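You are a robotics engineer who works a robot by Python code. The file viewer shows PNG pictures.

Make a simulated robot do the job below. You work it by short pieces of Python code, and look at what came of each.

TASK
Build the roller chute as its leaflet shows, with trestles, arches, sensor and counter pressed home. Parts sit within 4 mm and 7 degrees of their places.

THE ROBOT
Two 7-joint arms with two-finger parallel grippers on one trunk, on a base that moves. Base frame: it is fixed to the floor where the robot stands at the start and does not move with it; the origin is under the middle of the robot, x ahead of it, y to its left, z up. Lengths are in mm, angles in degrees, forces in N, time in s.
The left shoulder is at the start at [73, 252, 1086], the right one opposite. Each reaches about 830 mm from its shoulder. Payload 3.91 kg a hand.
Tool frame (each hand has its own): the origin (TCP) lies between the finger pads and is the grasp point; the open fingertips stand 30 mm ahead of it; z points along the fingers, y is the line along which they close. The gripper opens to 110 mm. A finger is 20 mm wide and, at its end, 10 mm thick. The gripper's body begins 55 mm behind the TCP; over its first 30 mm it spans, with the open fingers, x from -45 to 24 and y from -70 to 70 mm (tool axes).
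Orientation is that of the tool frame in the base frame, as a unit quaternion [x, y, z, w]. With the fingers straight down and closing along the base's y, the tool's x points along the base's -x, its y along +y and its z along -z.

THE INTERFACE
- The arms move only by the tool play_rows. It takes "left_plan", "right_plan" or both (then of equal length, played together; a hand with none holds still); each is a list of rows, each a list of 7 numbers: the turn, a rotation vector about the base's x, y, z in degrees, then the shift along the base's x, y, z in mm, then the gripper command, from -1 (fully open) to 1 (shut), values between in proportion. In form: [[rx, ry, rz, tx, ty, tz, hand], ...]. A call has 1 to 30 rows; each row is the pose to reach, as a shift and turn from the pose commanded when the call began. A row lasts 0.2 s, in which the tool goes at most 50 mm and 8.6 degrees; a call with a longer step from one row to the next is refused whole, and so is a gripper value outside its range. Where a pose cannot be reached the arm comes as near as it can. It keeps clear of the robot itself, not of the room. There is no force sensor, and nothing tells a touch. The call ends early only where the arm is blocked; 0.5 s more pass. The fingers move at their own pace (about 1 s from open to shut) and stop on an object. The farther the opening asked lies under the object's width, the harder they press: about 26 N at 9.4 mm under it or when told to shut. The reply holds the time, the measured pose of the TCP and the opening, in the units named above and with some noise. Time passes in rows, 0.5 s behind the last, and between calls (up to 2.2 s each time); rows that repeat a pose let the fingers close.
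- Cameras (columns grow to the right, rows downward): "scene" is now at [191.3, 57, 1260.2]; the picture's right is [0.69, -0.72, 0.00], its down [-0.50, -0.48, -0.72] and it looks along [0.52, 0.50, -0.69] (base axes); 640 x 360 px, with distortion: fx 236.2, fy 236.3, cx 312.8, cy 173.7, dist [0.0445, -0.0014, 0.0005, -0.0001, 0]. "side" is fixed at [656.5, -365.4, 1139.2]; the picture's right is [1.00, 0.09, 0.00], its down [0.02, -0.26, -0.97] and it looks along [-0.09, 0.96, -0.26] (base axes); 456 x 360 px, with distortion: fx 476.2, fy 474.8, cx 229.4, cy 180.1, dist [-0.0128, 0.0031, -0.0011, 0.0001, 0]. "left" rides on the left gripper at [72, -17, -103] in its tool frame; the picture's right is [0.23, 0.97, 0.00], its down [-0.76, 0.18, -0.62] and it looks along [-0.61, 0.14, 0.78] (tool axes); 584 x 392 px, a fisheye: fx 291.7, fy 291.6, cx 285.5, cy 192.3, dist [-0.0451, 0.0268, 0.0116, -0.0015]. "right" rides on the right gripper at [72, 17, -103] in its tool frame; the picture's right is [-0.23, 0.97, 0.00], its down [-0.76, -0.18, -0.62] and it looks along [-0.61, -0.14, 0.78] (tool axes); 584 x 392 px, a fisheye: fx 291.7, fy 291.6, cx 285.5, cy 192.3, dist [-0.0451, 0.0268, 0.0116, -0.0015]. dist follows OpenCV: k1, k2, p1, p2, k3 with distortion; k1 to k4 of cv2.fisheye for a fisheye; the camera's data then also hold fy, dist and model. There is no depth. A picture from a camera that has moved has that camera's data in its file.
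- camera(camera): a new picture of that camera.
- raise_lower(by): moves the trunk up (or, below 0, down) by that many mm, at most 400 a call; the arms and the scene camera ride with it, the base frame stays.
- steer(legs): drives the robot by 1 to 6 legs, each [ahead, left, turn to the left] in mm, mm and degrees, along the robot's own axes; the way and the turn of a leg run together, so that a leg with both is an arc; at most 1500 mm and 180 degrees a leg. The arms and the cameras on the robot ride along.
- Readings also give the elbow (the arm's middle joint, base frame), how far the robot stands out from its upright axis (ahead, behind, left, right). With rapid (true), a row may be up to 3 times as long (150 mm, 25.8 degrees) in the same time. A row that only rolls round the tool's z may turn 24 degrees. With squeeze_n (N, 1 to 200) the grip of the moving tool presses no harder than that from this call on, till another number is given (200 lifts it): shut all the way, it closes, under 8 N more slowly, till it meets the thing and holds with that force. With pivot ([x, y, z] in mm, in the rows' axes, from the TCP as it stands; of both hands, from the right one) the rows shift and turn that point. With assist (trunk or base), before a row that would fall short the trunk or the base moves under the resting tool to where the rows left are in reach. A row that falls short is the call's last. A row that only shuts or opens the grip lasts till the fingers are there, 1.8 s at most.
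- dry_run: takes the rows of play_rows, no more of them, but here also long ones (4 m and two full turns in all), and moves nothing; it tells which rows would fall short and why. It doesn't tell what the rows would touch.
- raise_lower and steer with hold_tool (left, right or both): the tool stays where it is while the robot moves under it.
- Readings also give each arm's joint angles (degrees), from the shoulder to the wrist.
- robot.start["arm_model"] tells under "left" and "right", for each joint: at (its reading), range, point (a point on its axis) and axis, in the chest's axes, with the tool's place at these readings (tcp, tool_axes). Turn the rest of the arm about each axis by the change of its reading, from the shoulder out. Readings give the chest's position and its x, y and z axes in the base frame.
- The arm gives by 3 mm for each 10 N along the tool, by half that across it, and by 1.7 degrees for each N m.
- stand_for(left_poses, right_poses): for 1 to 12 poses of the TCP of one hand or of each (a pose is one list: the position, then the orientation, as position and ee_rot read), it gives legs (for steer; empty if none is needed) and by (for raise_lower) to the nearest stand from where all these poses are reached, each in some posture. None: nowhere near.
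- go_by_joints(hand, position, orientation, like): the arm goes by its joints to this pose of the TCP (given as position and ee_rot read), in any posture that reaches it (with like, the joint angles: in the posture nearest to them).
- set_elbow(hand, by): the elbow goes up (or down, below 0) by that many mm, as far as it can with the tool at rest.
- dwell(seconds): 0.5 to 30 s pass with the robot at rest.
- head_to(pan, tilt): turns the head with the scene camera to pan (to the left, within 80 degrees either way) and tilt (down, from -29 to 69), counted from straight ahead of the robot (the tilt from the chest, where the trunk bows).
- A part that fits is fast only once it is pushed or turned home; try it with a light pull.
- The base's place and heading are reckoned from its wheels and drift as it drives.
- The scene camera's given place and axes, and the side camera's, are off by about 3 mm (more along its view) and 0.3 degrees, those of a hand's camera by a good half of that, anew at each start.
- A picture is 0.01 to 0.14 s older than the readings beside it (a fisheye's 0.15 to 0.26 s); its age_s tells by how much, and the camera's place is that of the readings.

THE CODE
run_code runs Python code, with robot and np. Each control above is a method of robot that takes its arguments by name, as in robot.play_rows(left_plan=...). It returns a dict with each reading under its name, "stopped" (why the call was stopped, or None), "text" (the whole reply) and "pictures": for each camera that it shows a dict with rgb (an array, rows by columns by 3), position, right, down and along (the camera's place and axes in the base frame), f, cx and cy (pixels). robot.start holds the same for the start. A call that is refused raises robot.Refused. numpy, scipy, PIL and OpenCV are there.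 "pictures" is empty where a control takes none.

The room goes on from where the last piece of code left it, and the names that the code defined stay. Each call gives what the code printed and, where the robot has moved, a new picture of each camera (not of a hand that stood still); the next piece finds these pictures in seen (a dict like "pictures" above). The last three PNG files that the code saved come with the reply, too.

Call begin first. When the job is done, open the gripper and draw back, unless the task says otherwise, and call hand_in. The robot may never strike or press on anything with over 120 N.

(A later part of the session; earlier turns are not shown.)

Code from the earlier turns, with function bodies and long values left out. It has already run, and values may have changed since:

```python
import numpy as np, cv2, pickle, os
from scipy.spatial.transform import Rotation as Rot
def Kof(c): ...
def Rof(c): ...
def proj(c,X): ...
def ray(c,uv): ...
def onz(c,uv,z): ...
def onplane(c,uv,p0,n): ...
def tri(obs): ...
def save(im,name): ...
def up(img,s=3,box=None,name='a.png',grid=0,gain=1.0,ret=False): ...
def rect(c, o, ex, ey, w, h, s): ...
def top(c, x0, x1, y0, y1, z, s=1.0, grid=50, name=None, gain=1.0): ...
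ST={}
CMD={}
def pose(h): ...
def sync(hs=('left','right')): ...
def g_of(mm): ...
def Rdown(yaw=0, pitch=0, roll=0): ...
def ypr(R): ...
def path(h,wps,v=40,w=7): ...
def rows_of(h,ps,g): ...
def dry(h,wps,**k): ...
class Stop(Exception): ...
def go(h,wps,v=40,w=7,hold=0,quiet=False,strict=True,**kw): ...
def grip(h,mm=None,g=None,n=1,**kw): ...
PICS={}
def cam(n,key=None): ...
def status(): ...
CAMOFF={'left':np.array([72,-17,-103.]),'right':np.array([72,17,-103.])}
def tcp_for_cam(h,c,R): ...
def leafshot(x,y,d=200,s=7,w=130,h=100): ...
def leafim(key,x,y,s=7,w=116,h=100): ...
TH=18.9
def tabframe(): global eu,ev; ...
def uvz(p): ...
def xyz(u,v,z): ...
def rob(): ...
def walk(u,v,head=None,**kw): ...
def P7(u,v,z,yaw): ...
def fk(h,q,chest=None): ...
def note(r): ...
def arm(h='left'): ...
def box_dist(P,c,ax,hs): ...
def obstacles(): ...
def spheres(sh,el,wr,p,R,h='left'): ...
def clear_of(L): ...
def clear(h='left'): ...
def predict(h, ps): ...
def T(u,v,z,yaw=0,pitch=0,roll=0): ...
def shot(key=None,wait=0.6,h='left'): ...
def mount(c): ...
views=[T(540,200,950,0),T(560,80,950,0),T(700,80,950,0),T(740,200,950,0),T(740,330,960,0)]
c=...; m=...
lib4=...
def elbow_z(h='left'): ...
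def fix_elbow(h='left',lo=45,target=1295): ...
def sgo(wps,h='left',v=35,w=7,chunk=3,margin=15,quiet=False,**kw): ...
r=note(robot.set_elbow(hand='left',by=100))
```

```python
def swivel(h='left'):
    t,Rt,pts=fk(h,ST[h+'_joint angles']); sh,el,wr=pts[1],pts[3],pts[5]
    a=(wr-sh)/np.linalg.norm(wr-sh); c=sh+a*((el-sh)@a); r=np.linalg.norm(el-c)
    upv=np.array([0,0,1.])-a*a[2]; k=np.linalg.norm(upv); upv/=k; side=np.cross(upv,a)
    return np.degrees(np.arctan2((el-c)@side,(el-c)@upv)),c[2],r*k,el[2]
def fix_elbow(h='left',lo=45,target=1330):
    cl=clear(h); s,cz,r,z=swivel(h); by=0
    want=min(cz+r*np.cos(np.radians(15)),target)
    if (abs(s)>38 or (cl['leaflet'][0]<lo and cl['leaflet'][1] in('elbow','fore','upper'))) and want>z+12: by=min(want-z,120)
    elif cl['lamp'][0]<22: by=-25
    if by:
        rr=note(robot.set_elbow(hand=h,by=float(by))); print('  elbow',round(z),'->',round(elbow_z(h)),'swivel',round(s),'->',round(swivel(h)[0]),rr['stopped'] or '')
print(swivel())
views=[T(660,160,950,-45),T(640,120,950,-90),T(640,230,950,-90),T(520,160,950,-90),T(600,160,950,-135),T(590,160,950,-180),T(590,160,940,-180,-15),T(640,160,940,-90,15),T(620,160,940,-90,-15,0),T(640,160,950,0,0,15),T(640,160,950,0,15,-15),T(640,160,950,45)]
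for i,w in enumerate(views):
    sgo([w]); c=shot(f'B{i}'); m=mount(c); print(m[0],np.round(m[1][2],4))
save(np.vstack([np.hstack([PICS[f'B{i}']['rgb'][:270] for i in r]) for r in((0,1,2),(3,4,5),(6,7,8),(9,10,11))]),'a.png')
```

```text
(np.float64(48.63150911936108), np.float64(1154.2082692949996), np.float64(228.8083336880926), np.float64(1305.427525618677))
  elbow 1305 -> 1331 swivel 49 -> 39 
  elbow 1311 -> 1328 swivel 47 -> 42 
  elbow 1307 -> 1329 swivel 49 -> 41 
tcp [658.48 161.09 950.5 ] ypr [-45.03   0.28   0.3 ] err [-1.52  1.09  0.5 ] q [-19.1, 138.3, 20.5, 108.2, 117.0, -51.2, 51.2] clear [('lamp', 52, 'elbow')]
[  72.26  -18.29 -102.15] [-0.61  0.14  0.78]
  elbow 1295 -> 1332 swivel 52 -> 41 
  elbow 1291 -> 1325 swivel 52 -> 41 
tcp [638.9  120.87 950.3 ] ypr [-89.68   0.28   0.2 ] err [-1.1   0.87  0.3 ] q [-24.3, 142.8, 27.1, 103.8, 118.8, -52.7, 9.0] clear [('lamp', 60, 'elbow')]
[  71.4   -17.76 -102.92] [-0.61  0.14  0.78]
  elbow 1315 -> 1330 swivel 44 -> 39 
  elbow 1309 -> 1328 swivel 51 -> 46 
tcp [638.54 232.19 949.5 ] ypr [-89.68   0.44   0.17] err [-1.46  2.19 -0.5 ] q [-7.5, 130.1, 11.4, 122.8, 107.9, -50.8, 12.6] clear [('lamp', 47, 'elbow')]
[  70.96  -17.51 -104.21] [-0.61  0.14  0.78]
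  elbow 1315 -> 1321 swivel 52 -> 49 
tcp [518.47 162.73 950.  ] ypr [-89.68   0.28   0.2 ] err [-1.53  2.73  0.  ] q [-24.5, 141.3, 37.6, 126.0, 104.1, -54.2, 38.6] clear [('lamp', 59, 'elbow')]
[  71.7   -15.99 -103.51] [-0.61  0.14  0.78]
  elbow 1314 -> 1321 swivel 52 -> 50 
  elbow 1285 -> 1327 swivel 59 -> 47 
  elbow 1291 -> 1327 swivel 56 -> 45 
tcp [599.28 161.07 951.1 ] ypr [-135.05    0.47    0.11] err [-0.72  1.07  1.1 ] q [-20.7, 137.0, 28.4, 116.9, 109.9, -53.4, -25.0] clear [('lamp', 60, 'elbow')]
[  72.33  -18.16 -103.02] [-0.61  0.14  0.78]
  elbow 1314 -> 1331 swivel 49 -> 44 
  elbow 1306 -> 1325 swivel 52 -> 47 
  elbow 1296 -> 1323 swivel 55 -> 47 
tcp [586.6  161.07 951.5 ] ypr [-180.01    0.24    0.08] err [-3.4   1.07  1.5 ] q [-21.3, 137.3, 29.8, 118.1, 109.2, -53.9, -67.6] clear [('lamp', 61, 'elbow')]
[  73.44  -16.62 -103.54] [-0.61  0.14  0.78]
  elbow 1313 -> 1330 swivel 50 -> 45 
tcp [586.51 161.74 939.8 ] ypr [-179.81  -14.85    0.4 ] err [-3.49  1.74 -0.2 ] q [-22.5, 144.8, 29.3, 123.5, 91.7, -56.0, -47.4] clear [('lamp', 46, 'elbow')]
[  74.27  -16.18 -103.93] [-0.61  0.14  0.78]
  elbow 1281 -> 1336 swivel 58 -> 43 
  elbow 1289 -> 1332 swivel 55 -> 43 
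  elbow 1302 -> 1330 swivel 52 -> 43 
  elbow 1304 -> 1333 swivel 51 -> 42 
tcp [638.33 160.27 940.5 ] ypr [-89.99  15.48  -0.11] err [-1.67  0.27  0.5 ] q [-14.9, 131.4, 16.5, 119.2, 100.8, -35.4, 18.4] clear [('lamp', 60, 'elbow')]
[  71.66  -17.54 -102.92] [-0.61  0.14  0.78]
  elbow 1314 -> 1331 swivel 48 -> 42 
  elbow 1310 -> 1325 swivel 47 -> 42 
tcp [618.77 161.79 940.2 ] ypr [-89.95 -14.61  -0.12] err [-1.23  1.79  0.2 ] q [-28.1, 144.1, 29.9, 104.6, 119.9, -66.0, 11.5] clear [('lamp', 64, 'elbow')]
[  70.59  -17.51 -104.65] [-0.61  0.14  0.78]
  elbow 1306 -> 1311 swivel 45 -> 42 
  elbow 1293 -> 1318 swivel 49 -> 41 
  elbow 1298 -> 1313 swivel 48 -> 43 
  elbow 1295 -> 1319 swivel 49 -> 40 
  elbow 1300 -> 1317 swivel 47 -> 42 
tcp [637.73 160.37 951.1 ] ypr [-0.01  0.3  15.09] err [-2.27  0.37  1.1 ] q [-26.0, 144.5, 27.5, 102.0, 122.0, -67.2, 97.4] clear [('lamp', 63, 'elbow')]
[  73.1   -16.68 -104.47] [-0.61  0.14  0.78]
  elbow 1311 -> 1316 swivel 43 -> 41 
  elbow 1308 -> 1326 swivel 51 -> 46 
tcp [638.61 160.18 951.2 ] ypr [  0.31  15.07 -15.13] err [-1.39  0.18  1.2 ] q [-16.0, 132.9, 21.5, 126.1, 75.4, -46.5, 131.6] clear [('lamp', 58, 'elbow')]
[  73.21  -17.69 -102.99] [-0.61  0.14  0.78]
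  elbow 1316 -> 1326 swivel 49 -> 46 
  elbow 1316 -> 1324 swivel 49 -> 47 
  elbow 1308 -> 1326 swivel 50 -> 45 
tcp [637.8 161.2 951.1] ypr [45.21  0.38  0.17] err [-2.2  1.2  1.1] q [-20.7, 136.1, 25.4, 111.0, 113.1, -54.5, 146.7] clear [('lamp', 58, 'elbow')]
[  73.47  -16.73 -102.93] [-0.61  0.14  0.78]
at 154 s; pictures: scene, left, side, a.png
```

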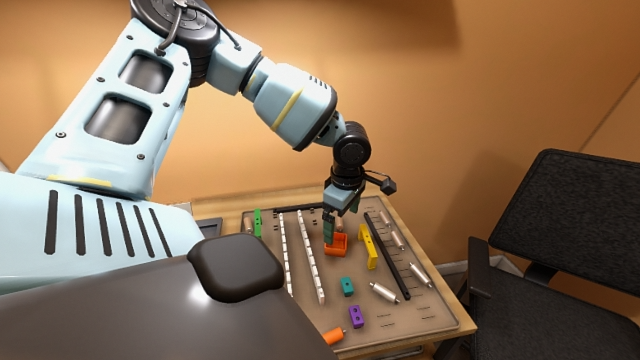

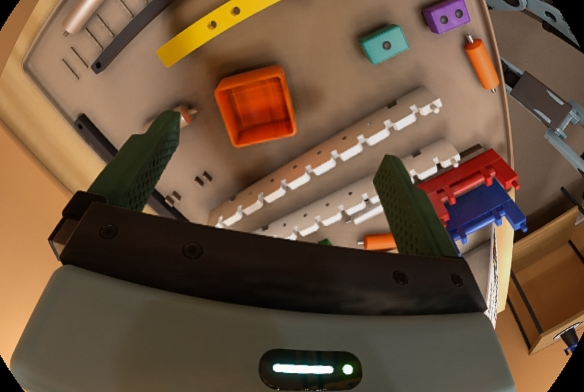

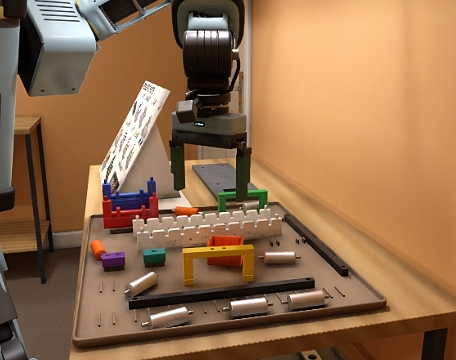

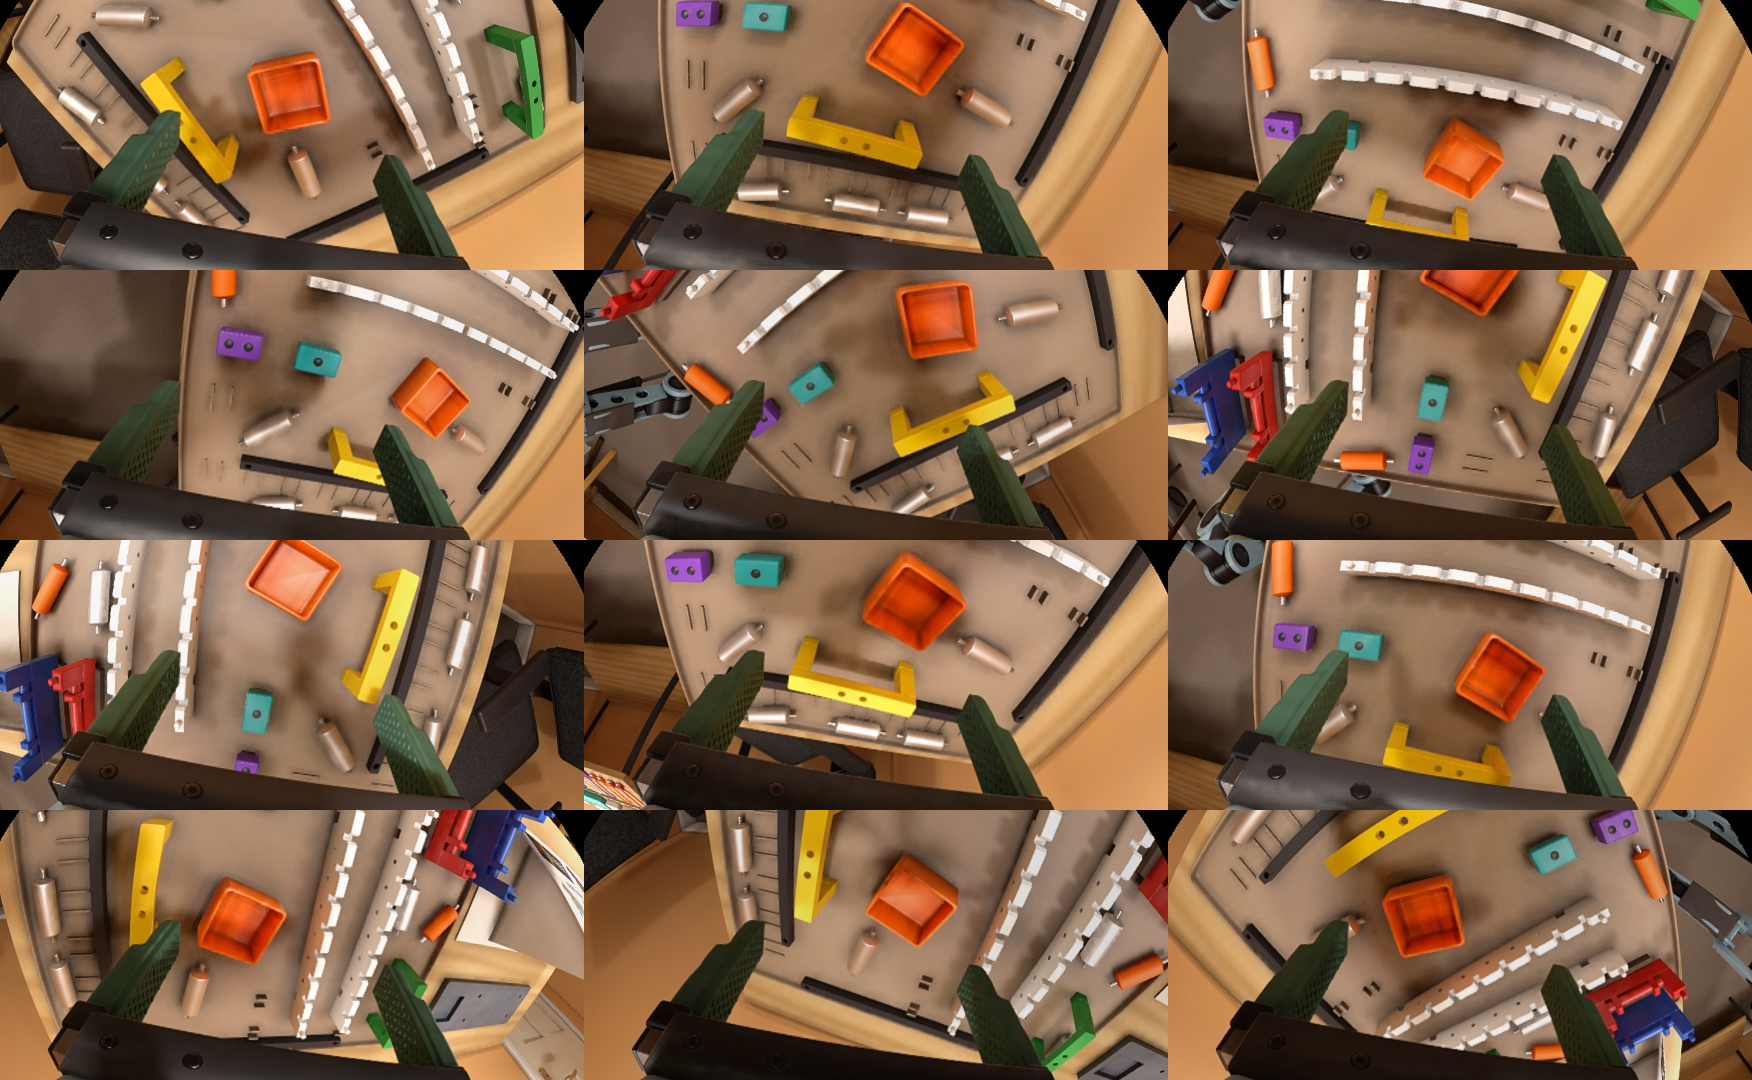

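```python
def fix_elbow(h='left',lo=45,target=1320):
    cl=clear(h); s,cz,r,z=swivel(h); by=0
    want=min(cz+r*np.cos(np.radians(15)),target)
    if ((abs(s)>38 and z<1255) or (cl['leaflet'][0]<lo and cl['leaflet'][1] in('elbow','fore','upper'))) and want>z+12: by=min(want-z,120)
    elif cl['lamp'][0]<22: by=-25
    if by:
        rr=note(robot.set_elbow(hand=h,by=float(by))); print('  elbow',round(z),'->',round(elbow_z(h)),'swivel',round(s),'->',round(swivel(h)[0]),rr['stopped'] or '')
F0={'teal':[('A2',(241,91)),('A3',(385,103)),('B3',(317,91))],
'pur1':[('B3',(229,74)),('B1',(107,14)),('A3',(411,24))],'pur2':[('B3',(248,76)),('B1',(123,14)),('A3',(409,43))],
'yel1':[('A0',(108,62)),('B1',(255,142)),('A4',(318,8))],'yel2':[('A0',(107,80)),('B1',(272,146)),('A4',(310,34))],
'grn1':[('A6',(335,113)),('B0',(532,83))],'grn2':[('A6',(328,133)),('B0',(535,99))],
'bar1a':[('A3',(243,21)),('B3',(245,190)),('B0',(86,39))],'bar1b':[('A4',(226,141)),('B0',(245,217))],
'bar2a':[('A6',(52,132)),('B1',(439,180))],'bar2b':[('A6',(254,167)),('B0',(482,153))]}
FX={}
for k,o in F0.items():
    X,e=tri([(PICS[a],uv) for a,uv in o]); FX[k]=X; print(k,uvz(X),e)
# mask of the gripper in the left picture (fingers open)
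GM=np.ones((392,584),np.uint8)
cv2.fillPoly(GM,[np.array([(0,392),(20,340),(45,240),(62,192),(85,185),(118,138),(162,106),(184,108),(182,150),(146,215),(300,234),(398,246),(370,182),(384,150),(402,155),(432,195),(460,252),(480,255),(490,310),(560,392)],np.int32)],0)
cv2.circle(GM,(0,0),45,0,-1);cv2.circle(GM,(584,0),55,0,-1)
def patch(c,X,w=16,s=6):
    return rect(c,X+eu*w/2+ev*w/2,-ev,-eu,w,w,s)
def blob(c,X,w=16,s=6,rad=4.0,sign=1):
    uv=proj(c,X)
    if not(8<uv[0]<576 and 6<uv[1]<386) or not GM[int(uv[1])-4:int(uv[1])+5,int(uv[0])-4:int(uv[0])+5].all(): return None,None
    im=patch(c,X,w,s); g=im.astype(float).max(2)
    d=sign*(cv2.GaussianBlur(g,(0,0),rad*s*0.8)-cv2.GaussianBlur(g,(0,0),rad*s*0.4))
    J,I=np.mgrid[:g.shape[0],:g.shape[1]]; d2=np.where(np.hypot(I-w*s/2,J-w*s/2)<5*s,d,-1e9)
    j,i=np.unravel_index(d2.argmax(),d.shape)
    P=X+eu*w/2+ev*w/2-ev*i/s-eu*j/s
    im=im.copy(); cv2.drawMarker(im,(int(i),int(j)),(255,0,0),0,10,1)
    return proj(c,P),im
keys=[f'A{i}' for i in range(7)]+[f'B{i}' for i in range(12)]
OB={};rows=[]
for k,X in FX.items():
    row=[]
    for a in keys:
        uv,im=blob(PICS[a],X,s=5)
        if uv is not None: OB[k,a]=uv
        row.append(im if im is not None else np.zeros((80,80,3),np.uint8))
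    rows.append(np.hstack(row))
save(np.vstack(rows),'a.png')
```

```text
teal [547.08 165.26 826.74] [1.32, 1.38, 2.67]
pur1 [473.56 163.46 822.16] [1.91, 0.47, 1.49]
pur2 [490.05 165.14 824.75] [2.69, 1.89, 1.71]
yel1 [626.66  85.12 861.58] [3.46, 5.09, 2.38]
yel2 [642.21  84.57 862.38] [2.72, 8.23, 6.4]
grn1 [742.81 370.19 852.19] [0.06, 0.05]
grn2 [759.29 369.65 855.19] [0.8, 0.68]
bar1a [507.96  35.   809.54] [5.63, 3.44, 1.03]
bar1b [768.53  37.68 810.47] [0.3, 0.25]
bar2a [835.64  60.16 809.99] [0.69, 0.72]
bar2b [835.15 319.87 809.7 ] [1.94, 1.73]
at 154 s; pictures: a.png
```

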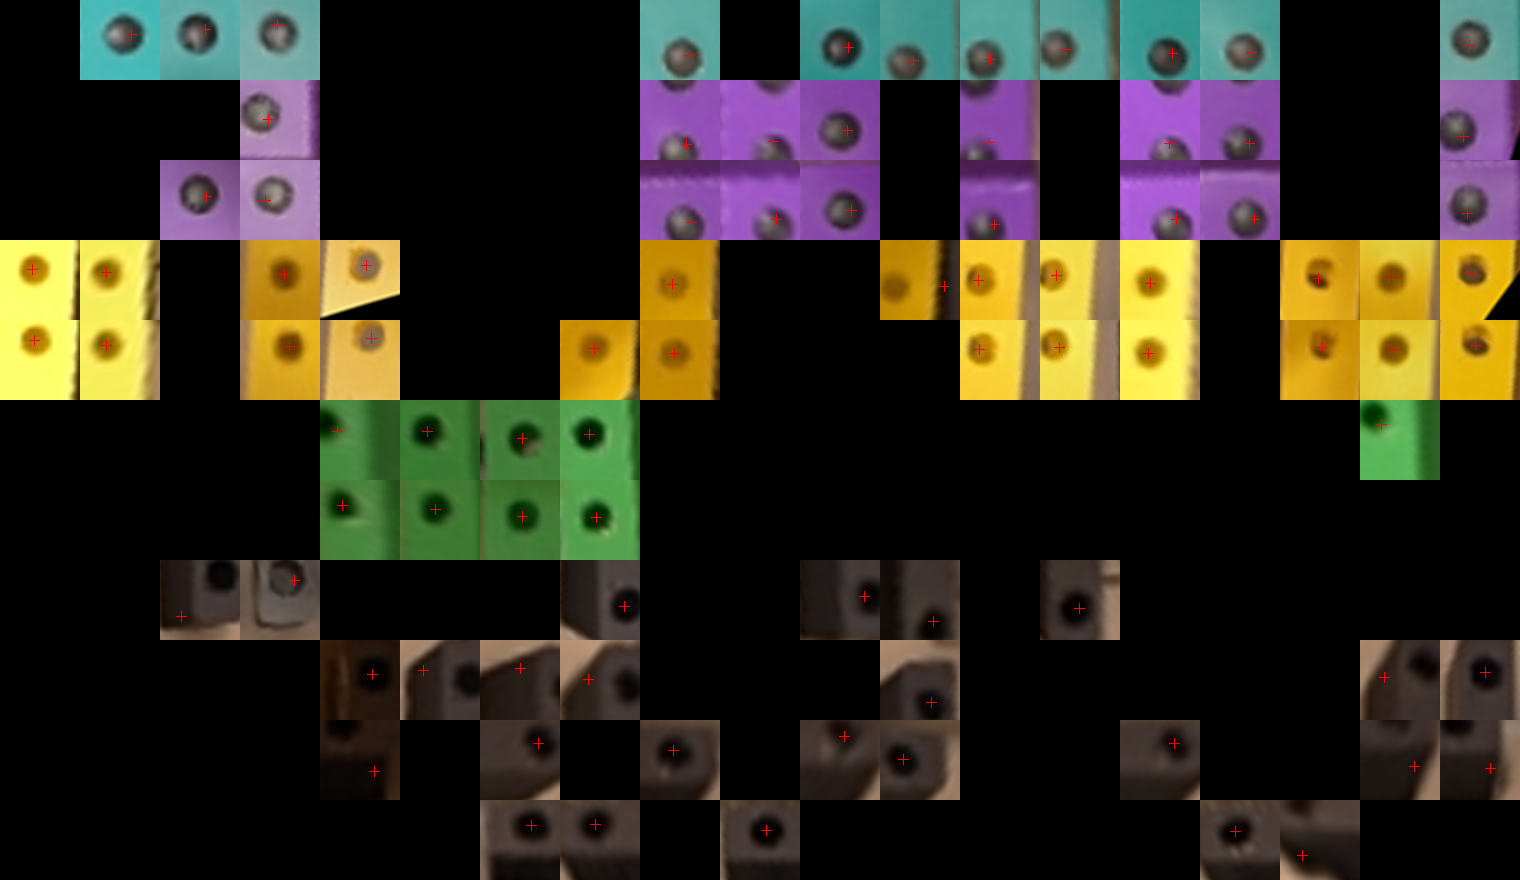

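```python
from scipy.optimize import least_squares
def circle_find(c,X,rad,search=6,w=24,s=6,sign=1,mask=True,lg=True):
    uv=proj(c,X)
    if not(8<uv[0]<576 and 7<uv[1]<386): return None,None,0
    if mask and not GM[int(uv[1])-5:int(uv[1])+6,int(uv[0])-5:int(uv[0])+6].all(): return None,None,0
    im=patch(c,X,w,s); f=np.log(im.astype(np.float32).max(2)+25) if lg else im.astype(np.float32).mean(2)/100
    f=cv2.GaussianBlur(f,(0,0),0.25*s)
    gx=cv2.Sobel(f,cv2.CV_32F,1,0); gy=cv2.Sobel(f,cv2.CV_32F,0,1); m=np.hypot(gx,gy); k=1/np.sqrt(m+0.02); gx*=k; gy*=k
    n=int((rad+1.5)*s); J,I=np.mgrid[-n:n+1,-n:n+1]; r=np.hypot(I,J)+1e-6; wgt=np.exp(-((r-rad*s)/(0.45*s))**2/2); wgt/=wgt.sum()
    d=sign*(cv2.filter2D(gx,-1,(wgt*I/r).astype(np.float32))+cv2.filter2D(gy,-1,(wgt*J/r).astype(np.float32)))
    J,I=np.mgrid[:d.shape[0],:d.shape[1]]; d2=np.where(np.hypot(I-w*s/2,J-w*s/2)<search*s,d,-1e9)
    j,i=np.unravel_index(d2.argmax(),d.shape); sc=d[j,i]
    def sub(a,b,c_): den=a-2*b+c_; return 0 if den>=0 else float(np.clip(0.5*(a-c_)/den,-1,1))
    i,j=i+sub(d[j,i-1],d[j,i],d[j,i+1]),j+sub(d[j-1,i],d[j,i],d[j+1,i])
    P=X+eu*w/2+ev*w/2-ev*i/s-eu*j/s
    im=im.copy(); cv2.circle(im,(int(round(i*16)),int(round(j*16))),int(rad*s*16),(255,0,0),1,cv2.LINE_AA,4)
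    return proj(c,P),im,float(sc)
RAD={'tea':4.0,'pur':4.0,'yel':3.0,'grn':3.0,'bar':3.5}
def detect_all(cams,search):
    OB={};rows=[]
    for k,X in FX.items():
        row=[]
        for a in keys:
            uv,im,sc=circle_find(cams[a],X,RAD[k[:3]],search,w=20,s=4)
            if uv is not None: OB[k,a]=uv
            row.append(im if im is not None else np.zeros((80,80,3),np.uint8))
        rows.append(np.hstack(row))
    save(np.vstack(rows),'a.png'); return OB
OB=detect_all(PICS,6)
M0=np.mean([mount(PICS[a])[1] for a in keys],0); u_,_,v_=np.linalg.svd(M0); M0=u_@v_; print(np.round(M0,4))
def corr(c,x,mode):
    c2=dict(c); R=Rof(c); Rt=M0.T@R   # rows: tool axes in base
    if mode=='cam': pos=c['position']+Rt.T@x[:3]
    else:
        if mode=='tcpq': Rt=Rot.from_quat(c['q']).as_matrix().T; R=M0@Rt
        pos=c['tcp']+Rt.T@(CAMOFF['left']+x[:3])
    R=Rot.from_rotvec(np.radians(x[3:6])).as_matrix()@R
    c2['position']=pos; c2['right'],c2['down'],c2['along']=R
    if len(x)>6: c2['f']=c['f']*(1+x[6]/100); c2['fy']=c['fy']*(1+x[6]/100); c2['cx']=c['cx']+x[7]; c2['cy']=c['cy']+x[8]
    return c2
def ba(mode,n=6):
    fk_=list(FX)
    def res(x):
        cs={a:corr(PICS[a],x[:n],mode) for a in keys}; X=dict(zip(fk_,x[n:].reshape(-1,3)))
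        return np.concatenate([proj(cs[a],X[k])-uv for (k,a),uv in OB.items()])
    s=least_squares(res,np.r_[np.zeros(n),np.concatenate([FX[k] for k in fk_])],loss='soft_l1',f_scale=0.5)
    e=np.linalg.norm(s.fun.reshape(-1,2),axis=1); print(mode,s.x[:n],'median',np.median(e).round(2),'p80',np.percentile(e,80).round(2)); return s.x[:n],dict(zip(fk_,s.x[n:].reshape(-1,3))),s.fun.reshape(-1,2)
for mode in('cam','tcp','tcpq'): out=ba(mode); ba(mode,9)
print([np.round(np.degrees(Rot.from_matrix(M0.T@mount(PICS[a])[1]).as_rotvec()),2) for a in keys])
```

```text
[[ 0.23  0.97 -0.  ]
 [-0.76  0.18 -0.62]
 [-0.61  0.14  0.78]]
cam [1.75 2.16 0.93 0.07 0.12 0.03] median 0.74 p80 1.56
cam [ 2.3   2.19 -1.76  0.51 -0.18  0.01  0.81  1.64  3.31] median 0.71 p80 1.52
tcp [ 2.54  2.19 -0.1   0.07  0.23 -0.2 ] median 0.68 p80 1.36
tcp [ 3.42  2.07 -2.52  0.3   0.07 -0.21  0.89  0.92  1.97] median 0.65 p80 1.35
tcpq [ 2.78  2.24 -0.14  0.11  0.23 -0.19] median 0.66 p80 1.37
tcpq [ 3.39  2.19 -2.07  0.31 -0.2  -0.24  0.69  2.25  1.66] median 0.68 p80 1.23
[array([-0.05,  0.11, -0.06]), array([0.15, 0.13, 0.01]), array([-0.06, -0.03, -0.02]), array([ 0.02, -0.05,  0.08]), array([ 0.03,  0.  , -0.04]), array([-0.15,  0.05, -0.05]), array([ 0.02,  0.06, -0.07]), array([-0.  , -0.01,  0.01]), array([-0.02,  0.11, -0.04]), array([-0.05, -0.07, -0.05]), array([-0.01,  0.06, -0.14]), array([-0.01, -0.08,  0.17]), array([ 0.16, -0.02,  0.06]), array([-0.16, -0.09, -0.05]), array([ 0.12, -0.03, -0.03]), array([ 0.  , -0.05,  0.09]), array([-0.05, -0.05,  0.07]), array([ 0.06, -0.04,  0.07]), array([-0.01, -0.01, -0.01])]
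at 154 s; pictures: a.png
```

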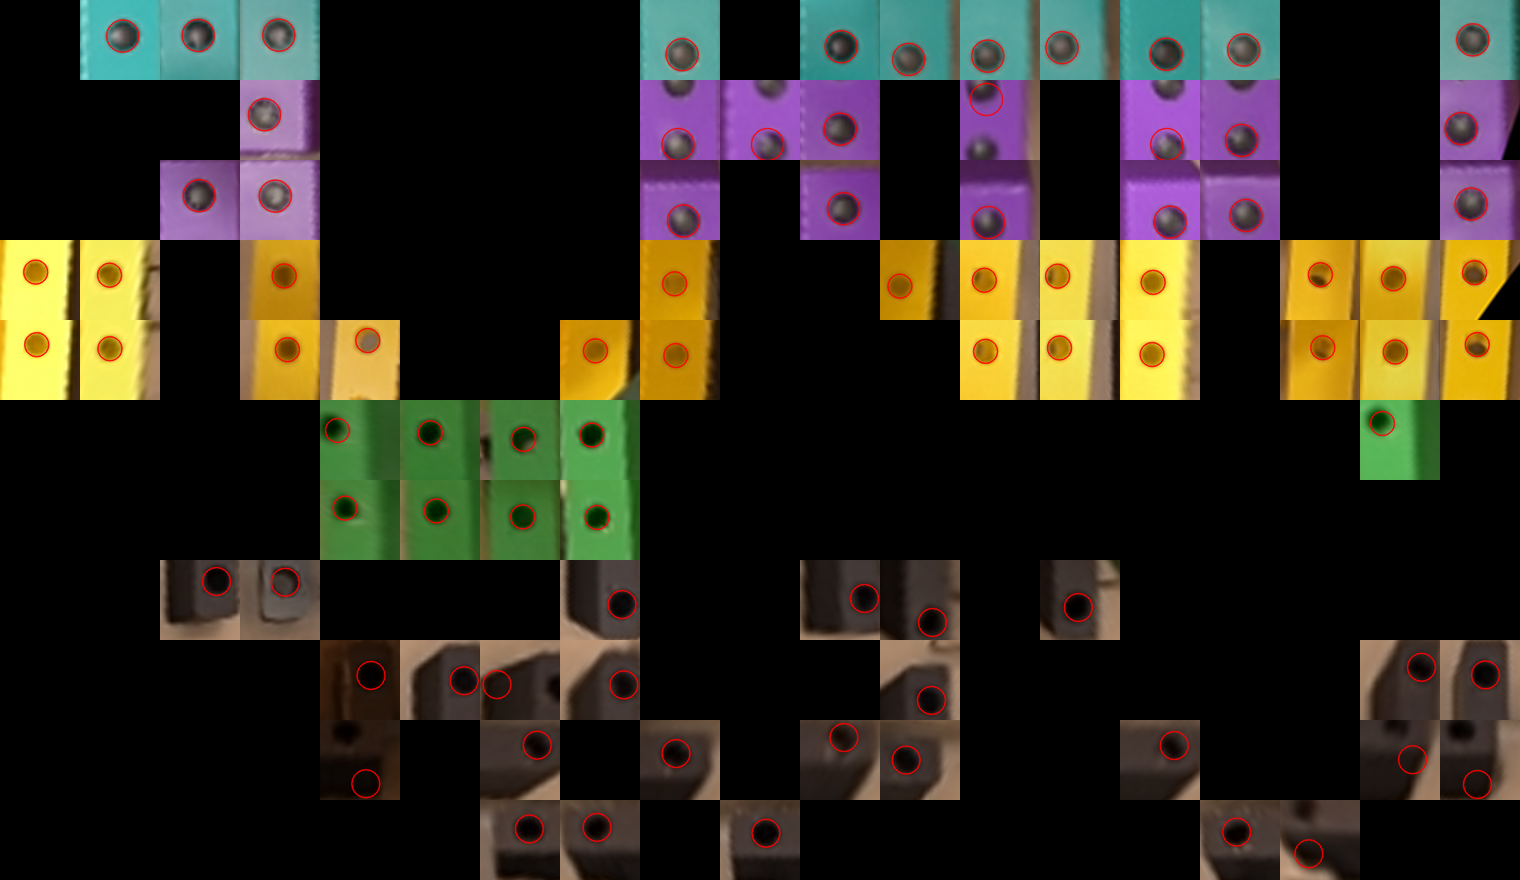

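```python
xc,FX,_=ba('tcp')
for i in range(6):
    c=shot(wait=0.5); cc=corr(c,xc,'tcp')
    uv,_,_=circle_find(cc,FX['teal'],4.0)
    print(c['t'],c['tcp'],c['q'],c['position'],np.round(c['along'],4),uv,c['age_s'],ST['left_joint angles'])
cams={a:corr(PICS[a],xc,'tcp') for a in keys}
OB=detect_all(cams,3)
for mode in('cam','tcp'):
    x,X,e=ba(mode)
    for a in keys:
        ee=np.array([e[i] for i,(k,b) in enumerate(OB) if b==a]); print(a,len(ee),ee.mean(0),ee.std(0))
```

```text
tcp [ 2.54  2.19 -0.1   0.07  0.23 -0.2 ] median 0.68 p80 1.36
154.8 [551.5 358.8 951.2] [-0.53  0.85  0.    0.  ] [ 534.5  284.8 1053.6] [ 0.14  0.61 -0.78] [386.25  44.91] 0.234 [-20.7, 136.2, 25.5, 110.9, 113.1, -54.4, 146.6]
155.3 [551.5 358.8 951.2] [-0.53  0.85  0.    0.  ] [ 534.5  284.8 1053.7] [ 0.14  0.61 -0.78] [386.31  44.92] 0.242 [-20.7, 136.2, 25.5, 110.9, 113.1, -54.4, 146.6]
155.8 [551.5 358.8 951.2] [-0.53  0.85  0.    0.  ] [ 534.5  284.8 1053.7] [ 0.14  0.61 -0.78] [386.29  44.93] 0.216 [-20.7, 136.2, 25.5, 110.9, 113.1, -54.4, 146.6]
156.3 [551.5 358.8 951.2] [-0.53  0.85  0.    0.  ] [ 534.5  284.8 1053.7] [ 0.14  0.61 -0.78] [386.29  44.92] 0.224 [-20.7, 136.2, 25.5, 110.9, 113.1, -54.4, 146.6]
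156.8 [551.5 358.8 951.2] [-0.53  0.85  0.    0.  ] [ 534.5  284.8 1053.7] [ 0.14  0.61 -0.78] [386.29  44.93] 0.231 [-20.7, 136.2, 25.5, 110.9, 113.1, -54.4, 146.6]
157.3 [551.5 358.8 951.2] [-0.53  0.85  0.    0.  ] [ 534.5  284.8 1053.7] [ 0.14  0.61 -0.78] [386.27  44.94] 0.239 [-20.7, 136.2, 25.5, 110.9, 113.1, -54.4, 146.6]
cam [ 0.98  1.7   0.5  -0.13 -0.05 -0.02] median 0.66 p80 1.12
A0 3 [ 0.24 -0.22] [0.04 0.24]
A1 3 [-0.27 -0.35] [0.11 0.15]
A2 3 [-0.74 -0.07] [0.55 0.04]
A3 6 [ 0.33 -0.21] [0.13 0.26]
A4 6 [ 0.36 -0.52] [0.37 0.25]
A5 3 [ 0.68 -0.52] [0.05 0.11]
A6 5 [0.08 0.89] [0.23 0.12]
B0 6 [-0.16  0.3 ] [0.28 0.22]
B1 6 [ 0.21 -0.12] [0.17 0.28]
B2 3 [0.14 0.26] [0.27 0.12]
B3 5 [-0.64  0.07] [0.38 0.59]
B4 5 [1.04 0.74] [0.43 0.36]
B5 5 [-0.22 -0.41] [0.32 0.16]
B6 4 [0.62 1.76] [0.22 0.4 ]
B7 6 [-0.06 -0.75] [0.18 0.32]
B8 3 [-0.5  -0.47] [0.07 0.14]
B9 3 [ 0.04 -0.21] [0.11 0.21]
B10 5 [-0.6   0.44] [0.33 0.25]
B11 7 [-0.76  0.38] [0.54 0.3 ]
tcp [ 1.91  1.54  0.29 -0.07  0.04 -0.25] median 0.56 p80 1.07
A0 3 [-0.05  0.38] [0.07 0.52]
A1 3 [ 0.4 -0.7] [0.09 0.14]
A2 3 [0.71 0.01] [0.19 0.22]
A3 6 [-0.01  0.26] [0.17 0.15]
A4 6 [ 0.17 -0.34] [0.15 0.23]
A5 3 [ 0.34 -0.44] [0.16 0.08]
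A6 5 [0.61 0.07] [0.4  0.13]
B0 6 [-0.76  0.06] [0.32 0.18]
B1 6 [-0.55  0.49] [0.28 0.26]
B2 3 [0.08 0.44] [0.13 0.06]
B3 5 [ 0.01 -0.02] [0.18 0.16]
B4 5 [ 0.15 -0.11] [0.12 0.19]
B5 5 [ 0.03 -1.52] [0.04 0.22]
B6 4 [1.38 0.21] [0.19 0.29]
B7 6 [-0.2  -0.89] [0.19 0.18]
B8 3 [-0.58  0.59] [0.46 0.07]
B9 3 [0.85 0.14] [0.17 0.17]
B10 5 [-0.56  0.11] [0.11 0.19]
B11 7 [-0.26  0.25] [0.13 0.1 ]
at 157 s; pictures: scene, side, a.png
```

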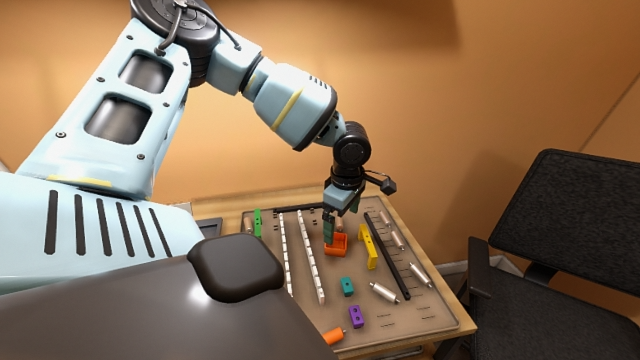

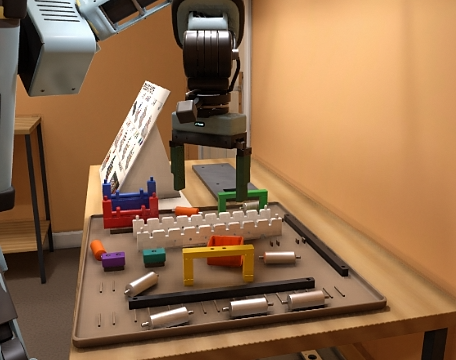

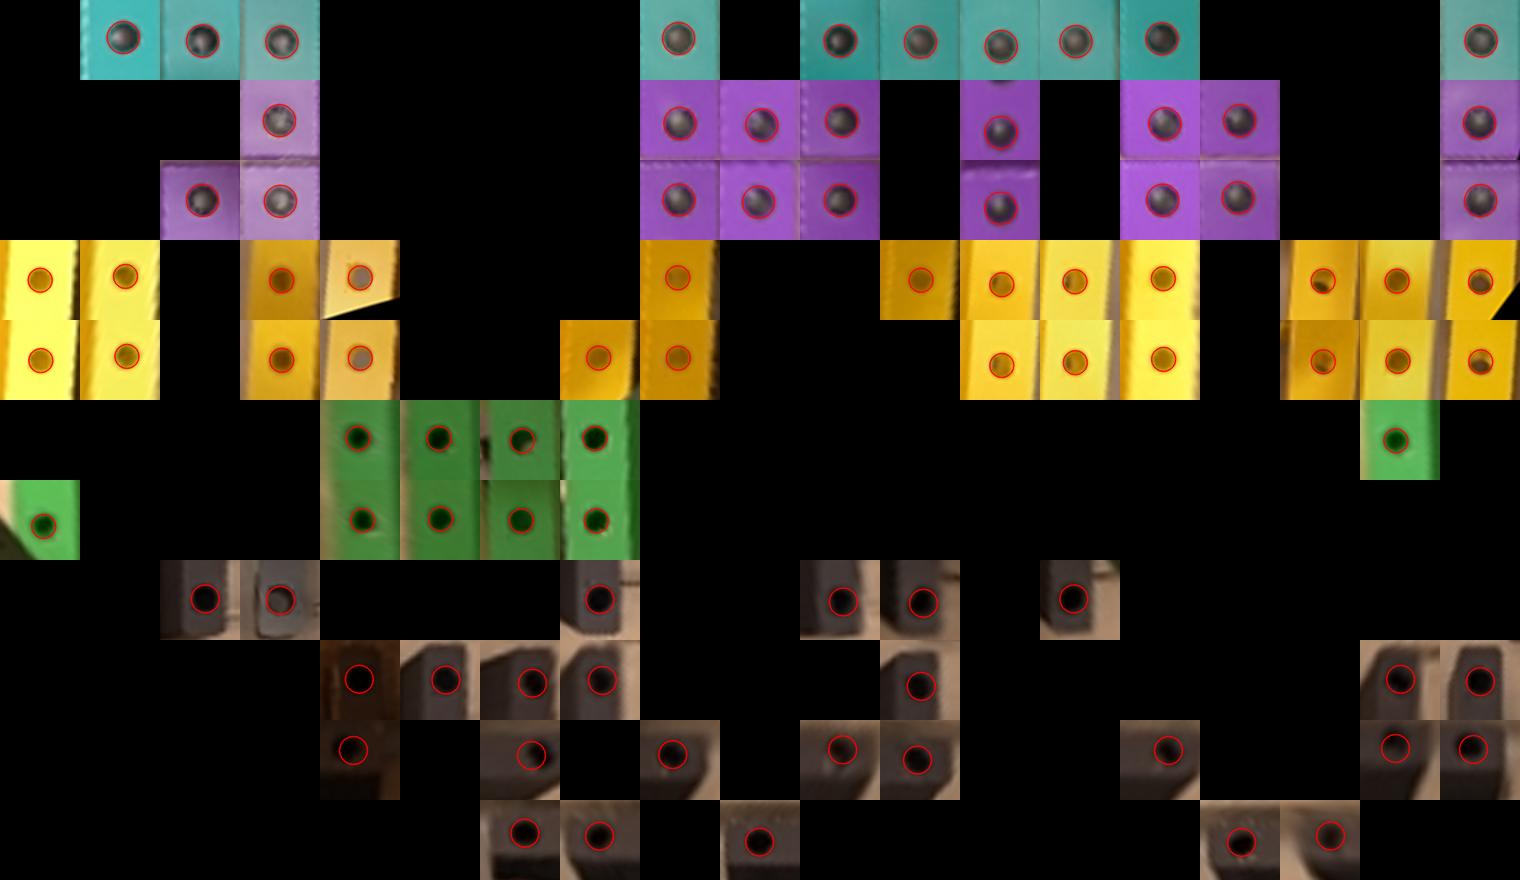

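```python
def corr(c,x,mode='avg'):
    c2=dict(c); Rc=Rot.from_matrix((M0.T@Rof(c)).T); Rq=Rot.from_quat(c['q'])
    wr={'avg':0.5,'cam':0,'tcp':0,'tcpq':1,'avgp':0,'avgq':1}[mode]; wp={'avg':.5,'cam':0,'tcp':1,'tcpq':1,'avgp':.5,'avgq':.5}[mode]
    Rt=Rot.from_rotvec((Rq*Rc.inv()).as_rotvec()*wr)*Rc
    tcp=wp*c['tcp']+(1-wp)*(c['position']-Rc.apply(CAMOFF['left']))
    c2['position']=tcp+Rt.apply(CAMOFF['left']+x[:3])
    R=Rot.from_rotvec(np.radians(x[3:6])).as_matrix()@M0@Rt.as_matrix().T
    c2['right'],c2['down'],c2['along']=R; c2['P']=tcp; c2['R']=Rt
    if len(x)>6: c2['f']=c['f']*(1+x[6]/100); c2['fy']=c['fy']*(1+x[6]/100); c2['cx']=c['cx']+x[7]; c2['cy']=c['cy']+x[8]
    return c2
for mode in('avg','avgp','avgq'): x,X,e=ba(mode); print(np.sqrt((e**2).mean()))
ba('avg',9)
XC,FX,_=ba('avg')
for k,X in FX.items(): print(k,uvz(X))
print(np.linalg.norm(FX['bar1a']-FX['bar1b']),np.linalg.norm(FX['bar2a']-FX['bar2b']),np.linalg.norm(FX['yel1']-FX['yel2']),np.linalg.norm(FX['grn1']-FX['grn2']))
```

```text
avg [ 1.25  1.67  0.17 -0.13 -0.02 -0.14] median 0.59 p80 0.82
0.46143325651928346
avgp [ 1.25  1.67  0.3  -0.13 -0.01 -0.14] median 0.58 p80 0.87
0.48289617753528064
avgq [ 1.29  1.62 -0.01 -0.13 -0.03 -0.13] median 0.62 p80 0.83
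0.4615368050038264
avg [ 1.68  1.59 -1.81  0.09 -0.18 -0.15  0.6   0.86  1.9 ] median 0.57 p80 0.83
avg [ 1.25  1.67  0.17 -0.13 -0.02 -0.14] median 0.59 p80 0.82
teal [546.23 167.6  828.11]
pur1 [473.37 167.29 828.05]
pur2 [489.26 167.4  827.91]
yel1 [627.89  86.77 857.82]
yel2 [645.97  85.42 857.69]
grn1 [741.08 370.04 857.67]
grn2 [758.85 370.33 857.89]
bar1a [509.6   37.18 816.15]
bar1b [763.52  38.03 816.32]
bar2a [835.59  64.6  813.9 ]
bar2b [832.92 319.62 816.53]
253.92477616263116 255.05145682176234 18.131969170676367 17.774884696233816
at 157 s; pictures: none, as the robot has not moved
```

```python
RT=Rot.from_euler('z',-TH,degrees=True)
def cal(c):
    c2=corr(c,XC,'avg')
    for k in('position','right','down','along','P'): c2[k]=RT.apply(c2[k])
    c2['R']=RT*c2['R']; return c2
def calf(c):
    c2=dict(c)
    for k in('position','right','down','along'): c2[k]=RT.apply(c2[k])
    return c2
def C(k): return cal(PICS[k])
def look(key=None,wait=0.6): return cal(shot(key,wait))
def top(c,x0,x1,y0,y1,z,s=4.0,grid=10,name=None,gain=1.0,lab=None):
    im=rect(c,[x1,y1,z],[0,-1,0],[-1,0,0],y1-y0,x1-x0,s)
    if gain!=1.0: im=(255*(im/255.)**(1/gain)).astype(np.uint8)
    lab=lab or grid*(1 if grid*s>=36 else 2)
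    if grid:
        for x in range(int(np.ceil(x0/grid))*grid,int(x1)+1,grid):
            if x%lab==0: cv2.putText(im,str(x),(2,int((x1-x)*s)+4),0,0.4,(0,255,255),1)
            for y in range(int(np.ceil(y0/grid))*grid,int(y1)+1,grid):
                cv2.circle(im,(int(round((y1-y)*s)),int(round((x1-x)*s))),1,(0,255,255),-1)
        for y in range(int(np.ceil(y0/grid))*grid,int(y1)+1,grid):
            if y%lab==0: cv2.putText(im,str(y),(int((y1-y)*s)-12,12),0,0.4,(0,255,255),1)
    if name: save(im,name)
    return im
def side_u(c,v,u0,u1,z0,z1,s=5,grid=10,gain=1.0,slope=0):
    # plane v=const; right = +u
    im=rect(c,[u0,v,z1],[1,slope,0],[0,0,-1],u1-u0,z1-z0,s)
    if gain!=1.0: im=(255*(im/255.)**(1/gain)).astype(np.uint8)
    for x in range(int(np.ceil(u0/grid))*grid,int(u1)+1,grid):
        cv2.putText(im,str(x),(int((x-u0)*s)-12,12),0,0.4,(0,255,255),1)
        for z in range(int(np.ceil(z0/grid))*grid,int(z1)+1,grid): cv2.circle(im,(int(round((x-u0)*s)),int(round((z1-z)*s))),1,(0,255,255),-1)
    for z in range(int(np.ceil(z0/grid))*grid,int(z1)+1,grid): cv2.putText(im,str(z),(2,int((z1-z)*s)+4),0,0.4,(0,255,255),1)
    return im
top(C('A0'),540,860,-50,440,815,3,name='a.png');top(C('A2'),440,720,-50,440,815,3,name='b.png');top(C('A6'),660,880,250,880,808,2.5,name='c.png',gain=1.3);
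```

```text
at 157 s; pictures: a.png, b.png, c.png
```

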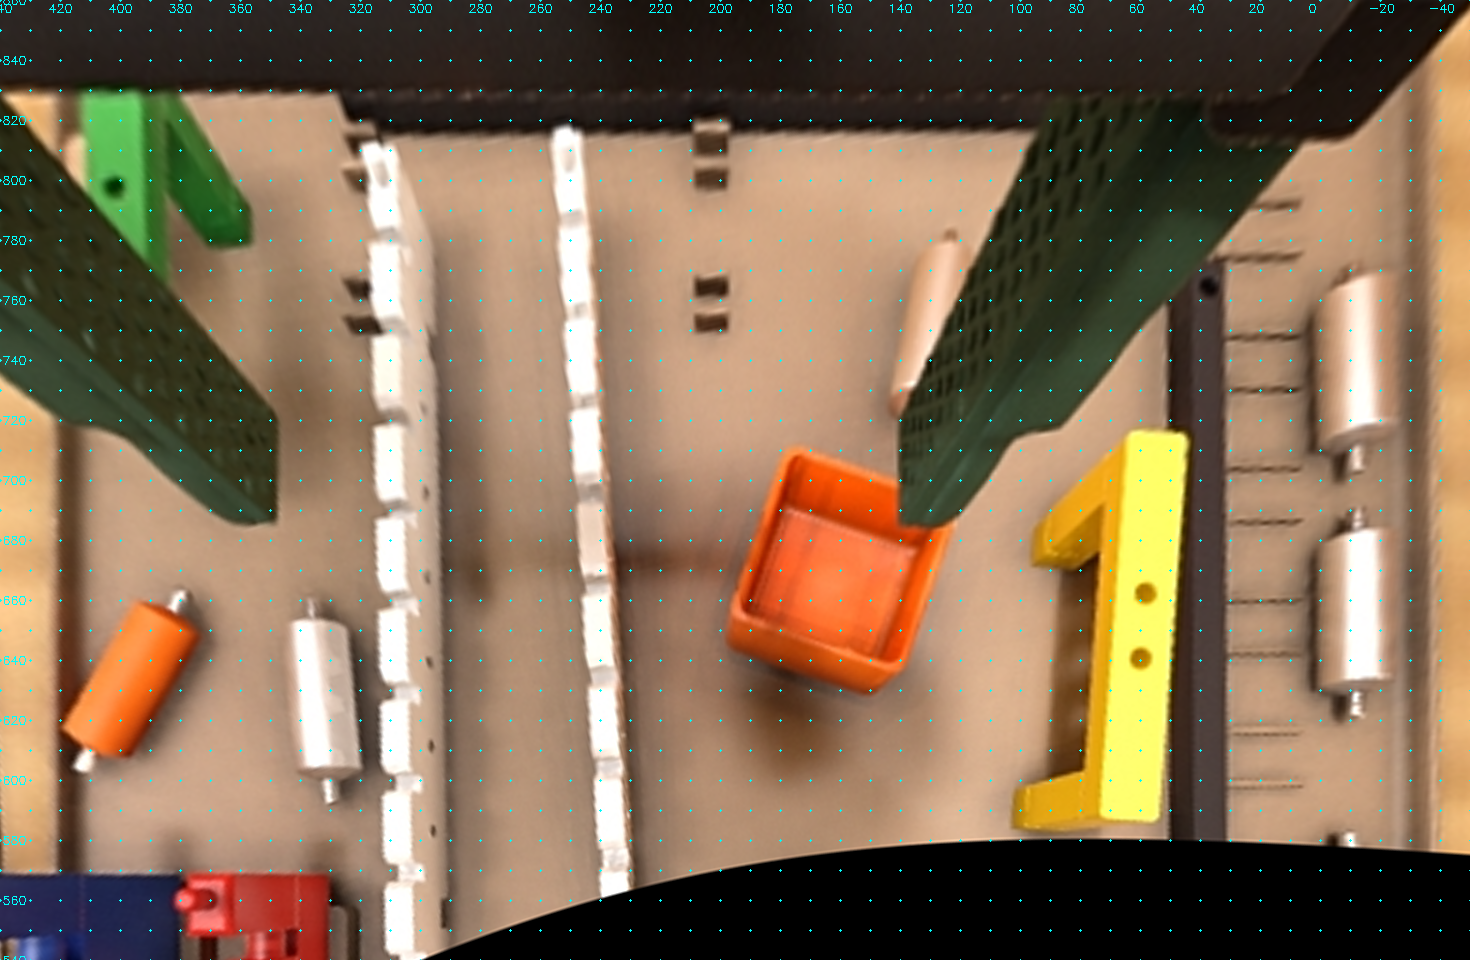

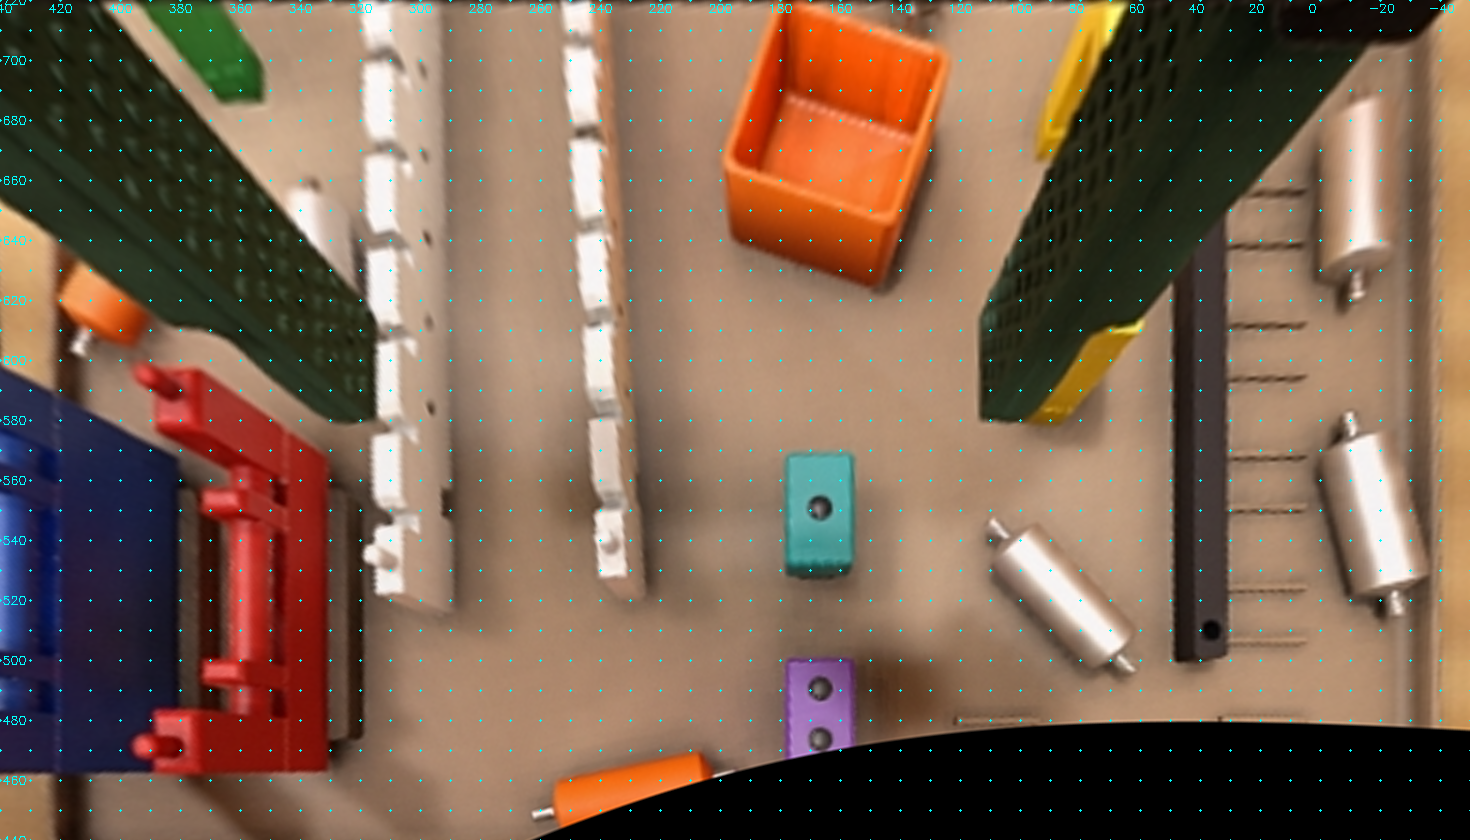

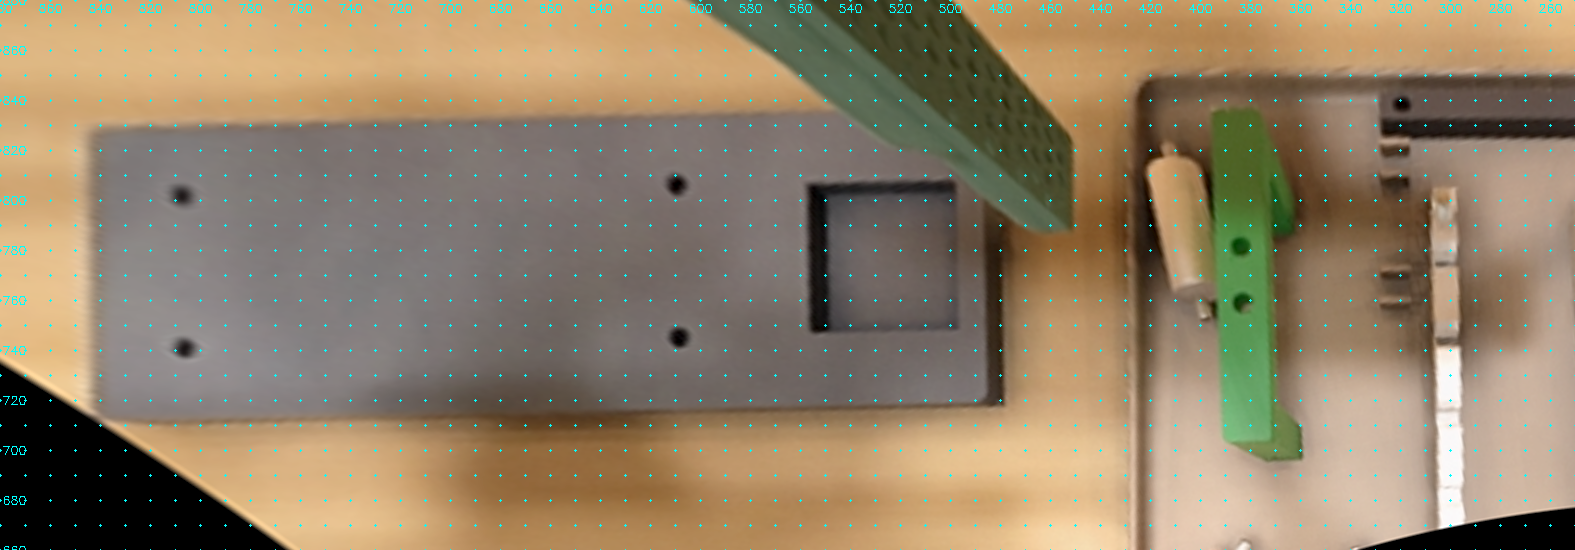

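```python
sgo([T(700,200,960,0)])
sgo([T(770,350,950,0)]); arm()
sgo([T(775,480,930,0)],v=25); arm(); c=look('P0')
sgo([T(775,600,920,0)],v=25); arm(); c=look('P1')
```

```text
tcp [700.01 200.57 960.4 ] ypr [-0.01  0.15  0.21] err [0.01 0.57 0.4 ] q [-17.8, 123.3, 25.6, 107.6, 108.3, -63.3, 92.6] clear [('lamp', 76, 'elbow')]
  elbow 1221 -> 1314 swivel 74 -> 48 
tcp [768.22 351.94 950.8 ] ypr [ 0.21  0.11 -0.02] err [-1.78  1.94  0.8 ] q [18.1, 120.4, -22.0, 110.6, 112.9, -54.4, 69.1] clear [('lamp', 65, 'elbow'), ('leaf', 77, 'upper')]
q [18.1, 120.4, -22.0, 110.6, 112.9, -54.4, 69.1] sh [ 373.69  474.98 1154.78] el [ 650.64  580.55 1309.06] wr [ 768.56  350.65 1140.12] tcp [768.22 351.94 950.8 ]
tcp [773.7  482.18 930.5 ] ypr [0.1  0.13 0.09] err [-1.3   2.18  0.5 ] q [38.7, 125.6, -56.0, 113.5, 115.8, -45.1, 50.6] clear [('lamp', 54, 'elbow'), ('leaf', 42, 'cam')]
q [38.7, 125.6, -56.0, 113.5, 115.8, -45.1, 50.6] sh [ 373.77  475.3  1154.73] el [ 608.46  639.04 1327.23] wr [ 773.97  480.84 1120.19] tcp [773.7  482.18 930.5 ]
tcp [773.35 602.17 920.3 ] ypr [0.1  0.13 0.09] err [-1.65  2.17  0.3 ] q [51.9, 130.1, -79.7, 109.0, 121.6, -41.8, 28.6] clear [('lamp', 59, 'elbow'), ('leaf', 45, 'cam')]
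q [51.9, 130.1, -79.7, 109.0, 121.6, -41.8, 28.6] sh [ 373.8   475.39 1154.73] el [ 570.01  682.98 1328.12] wr [ 772.82  602.26 1109.85] tcp [773.35 602.17 920.3 ]
at 168 s; pictures: scene, left, side
```

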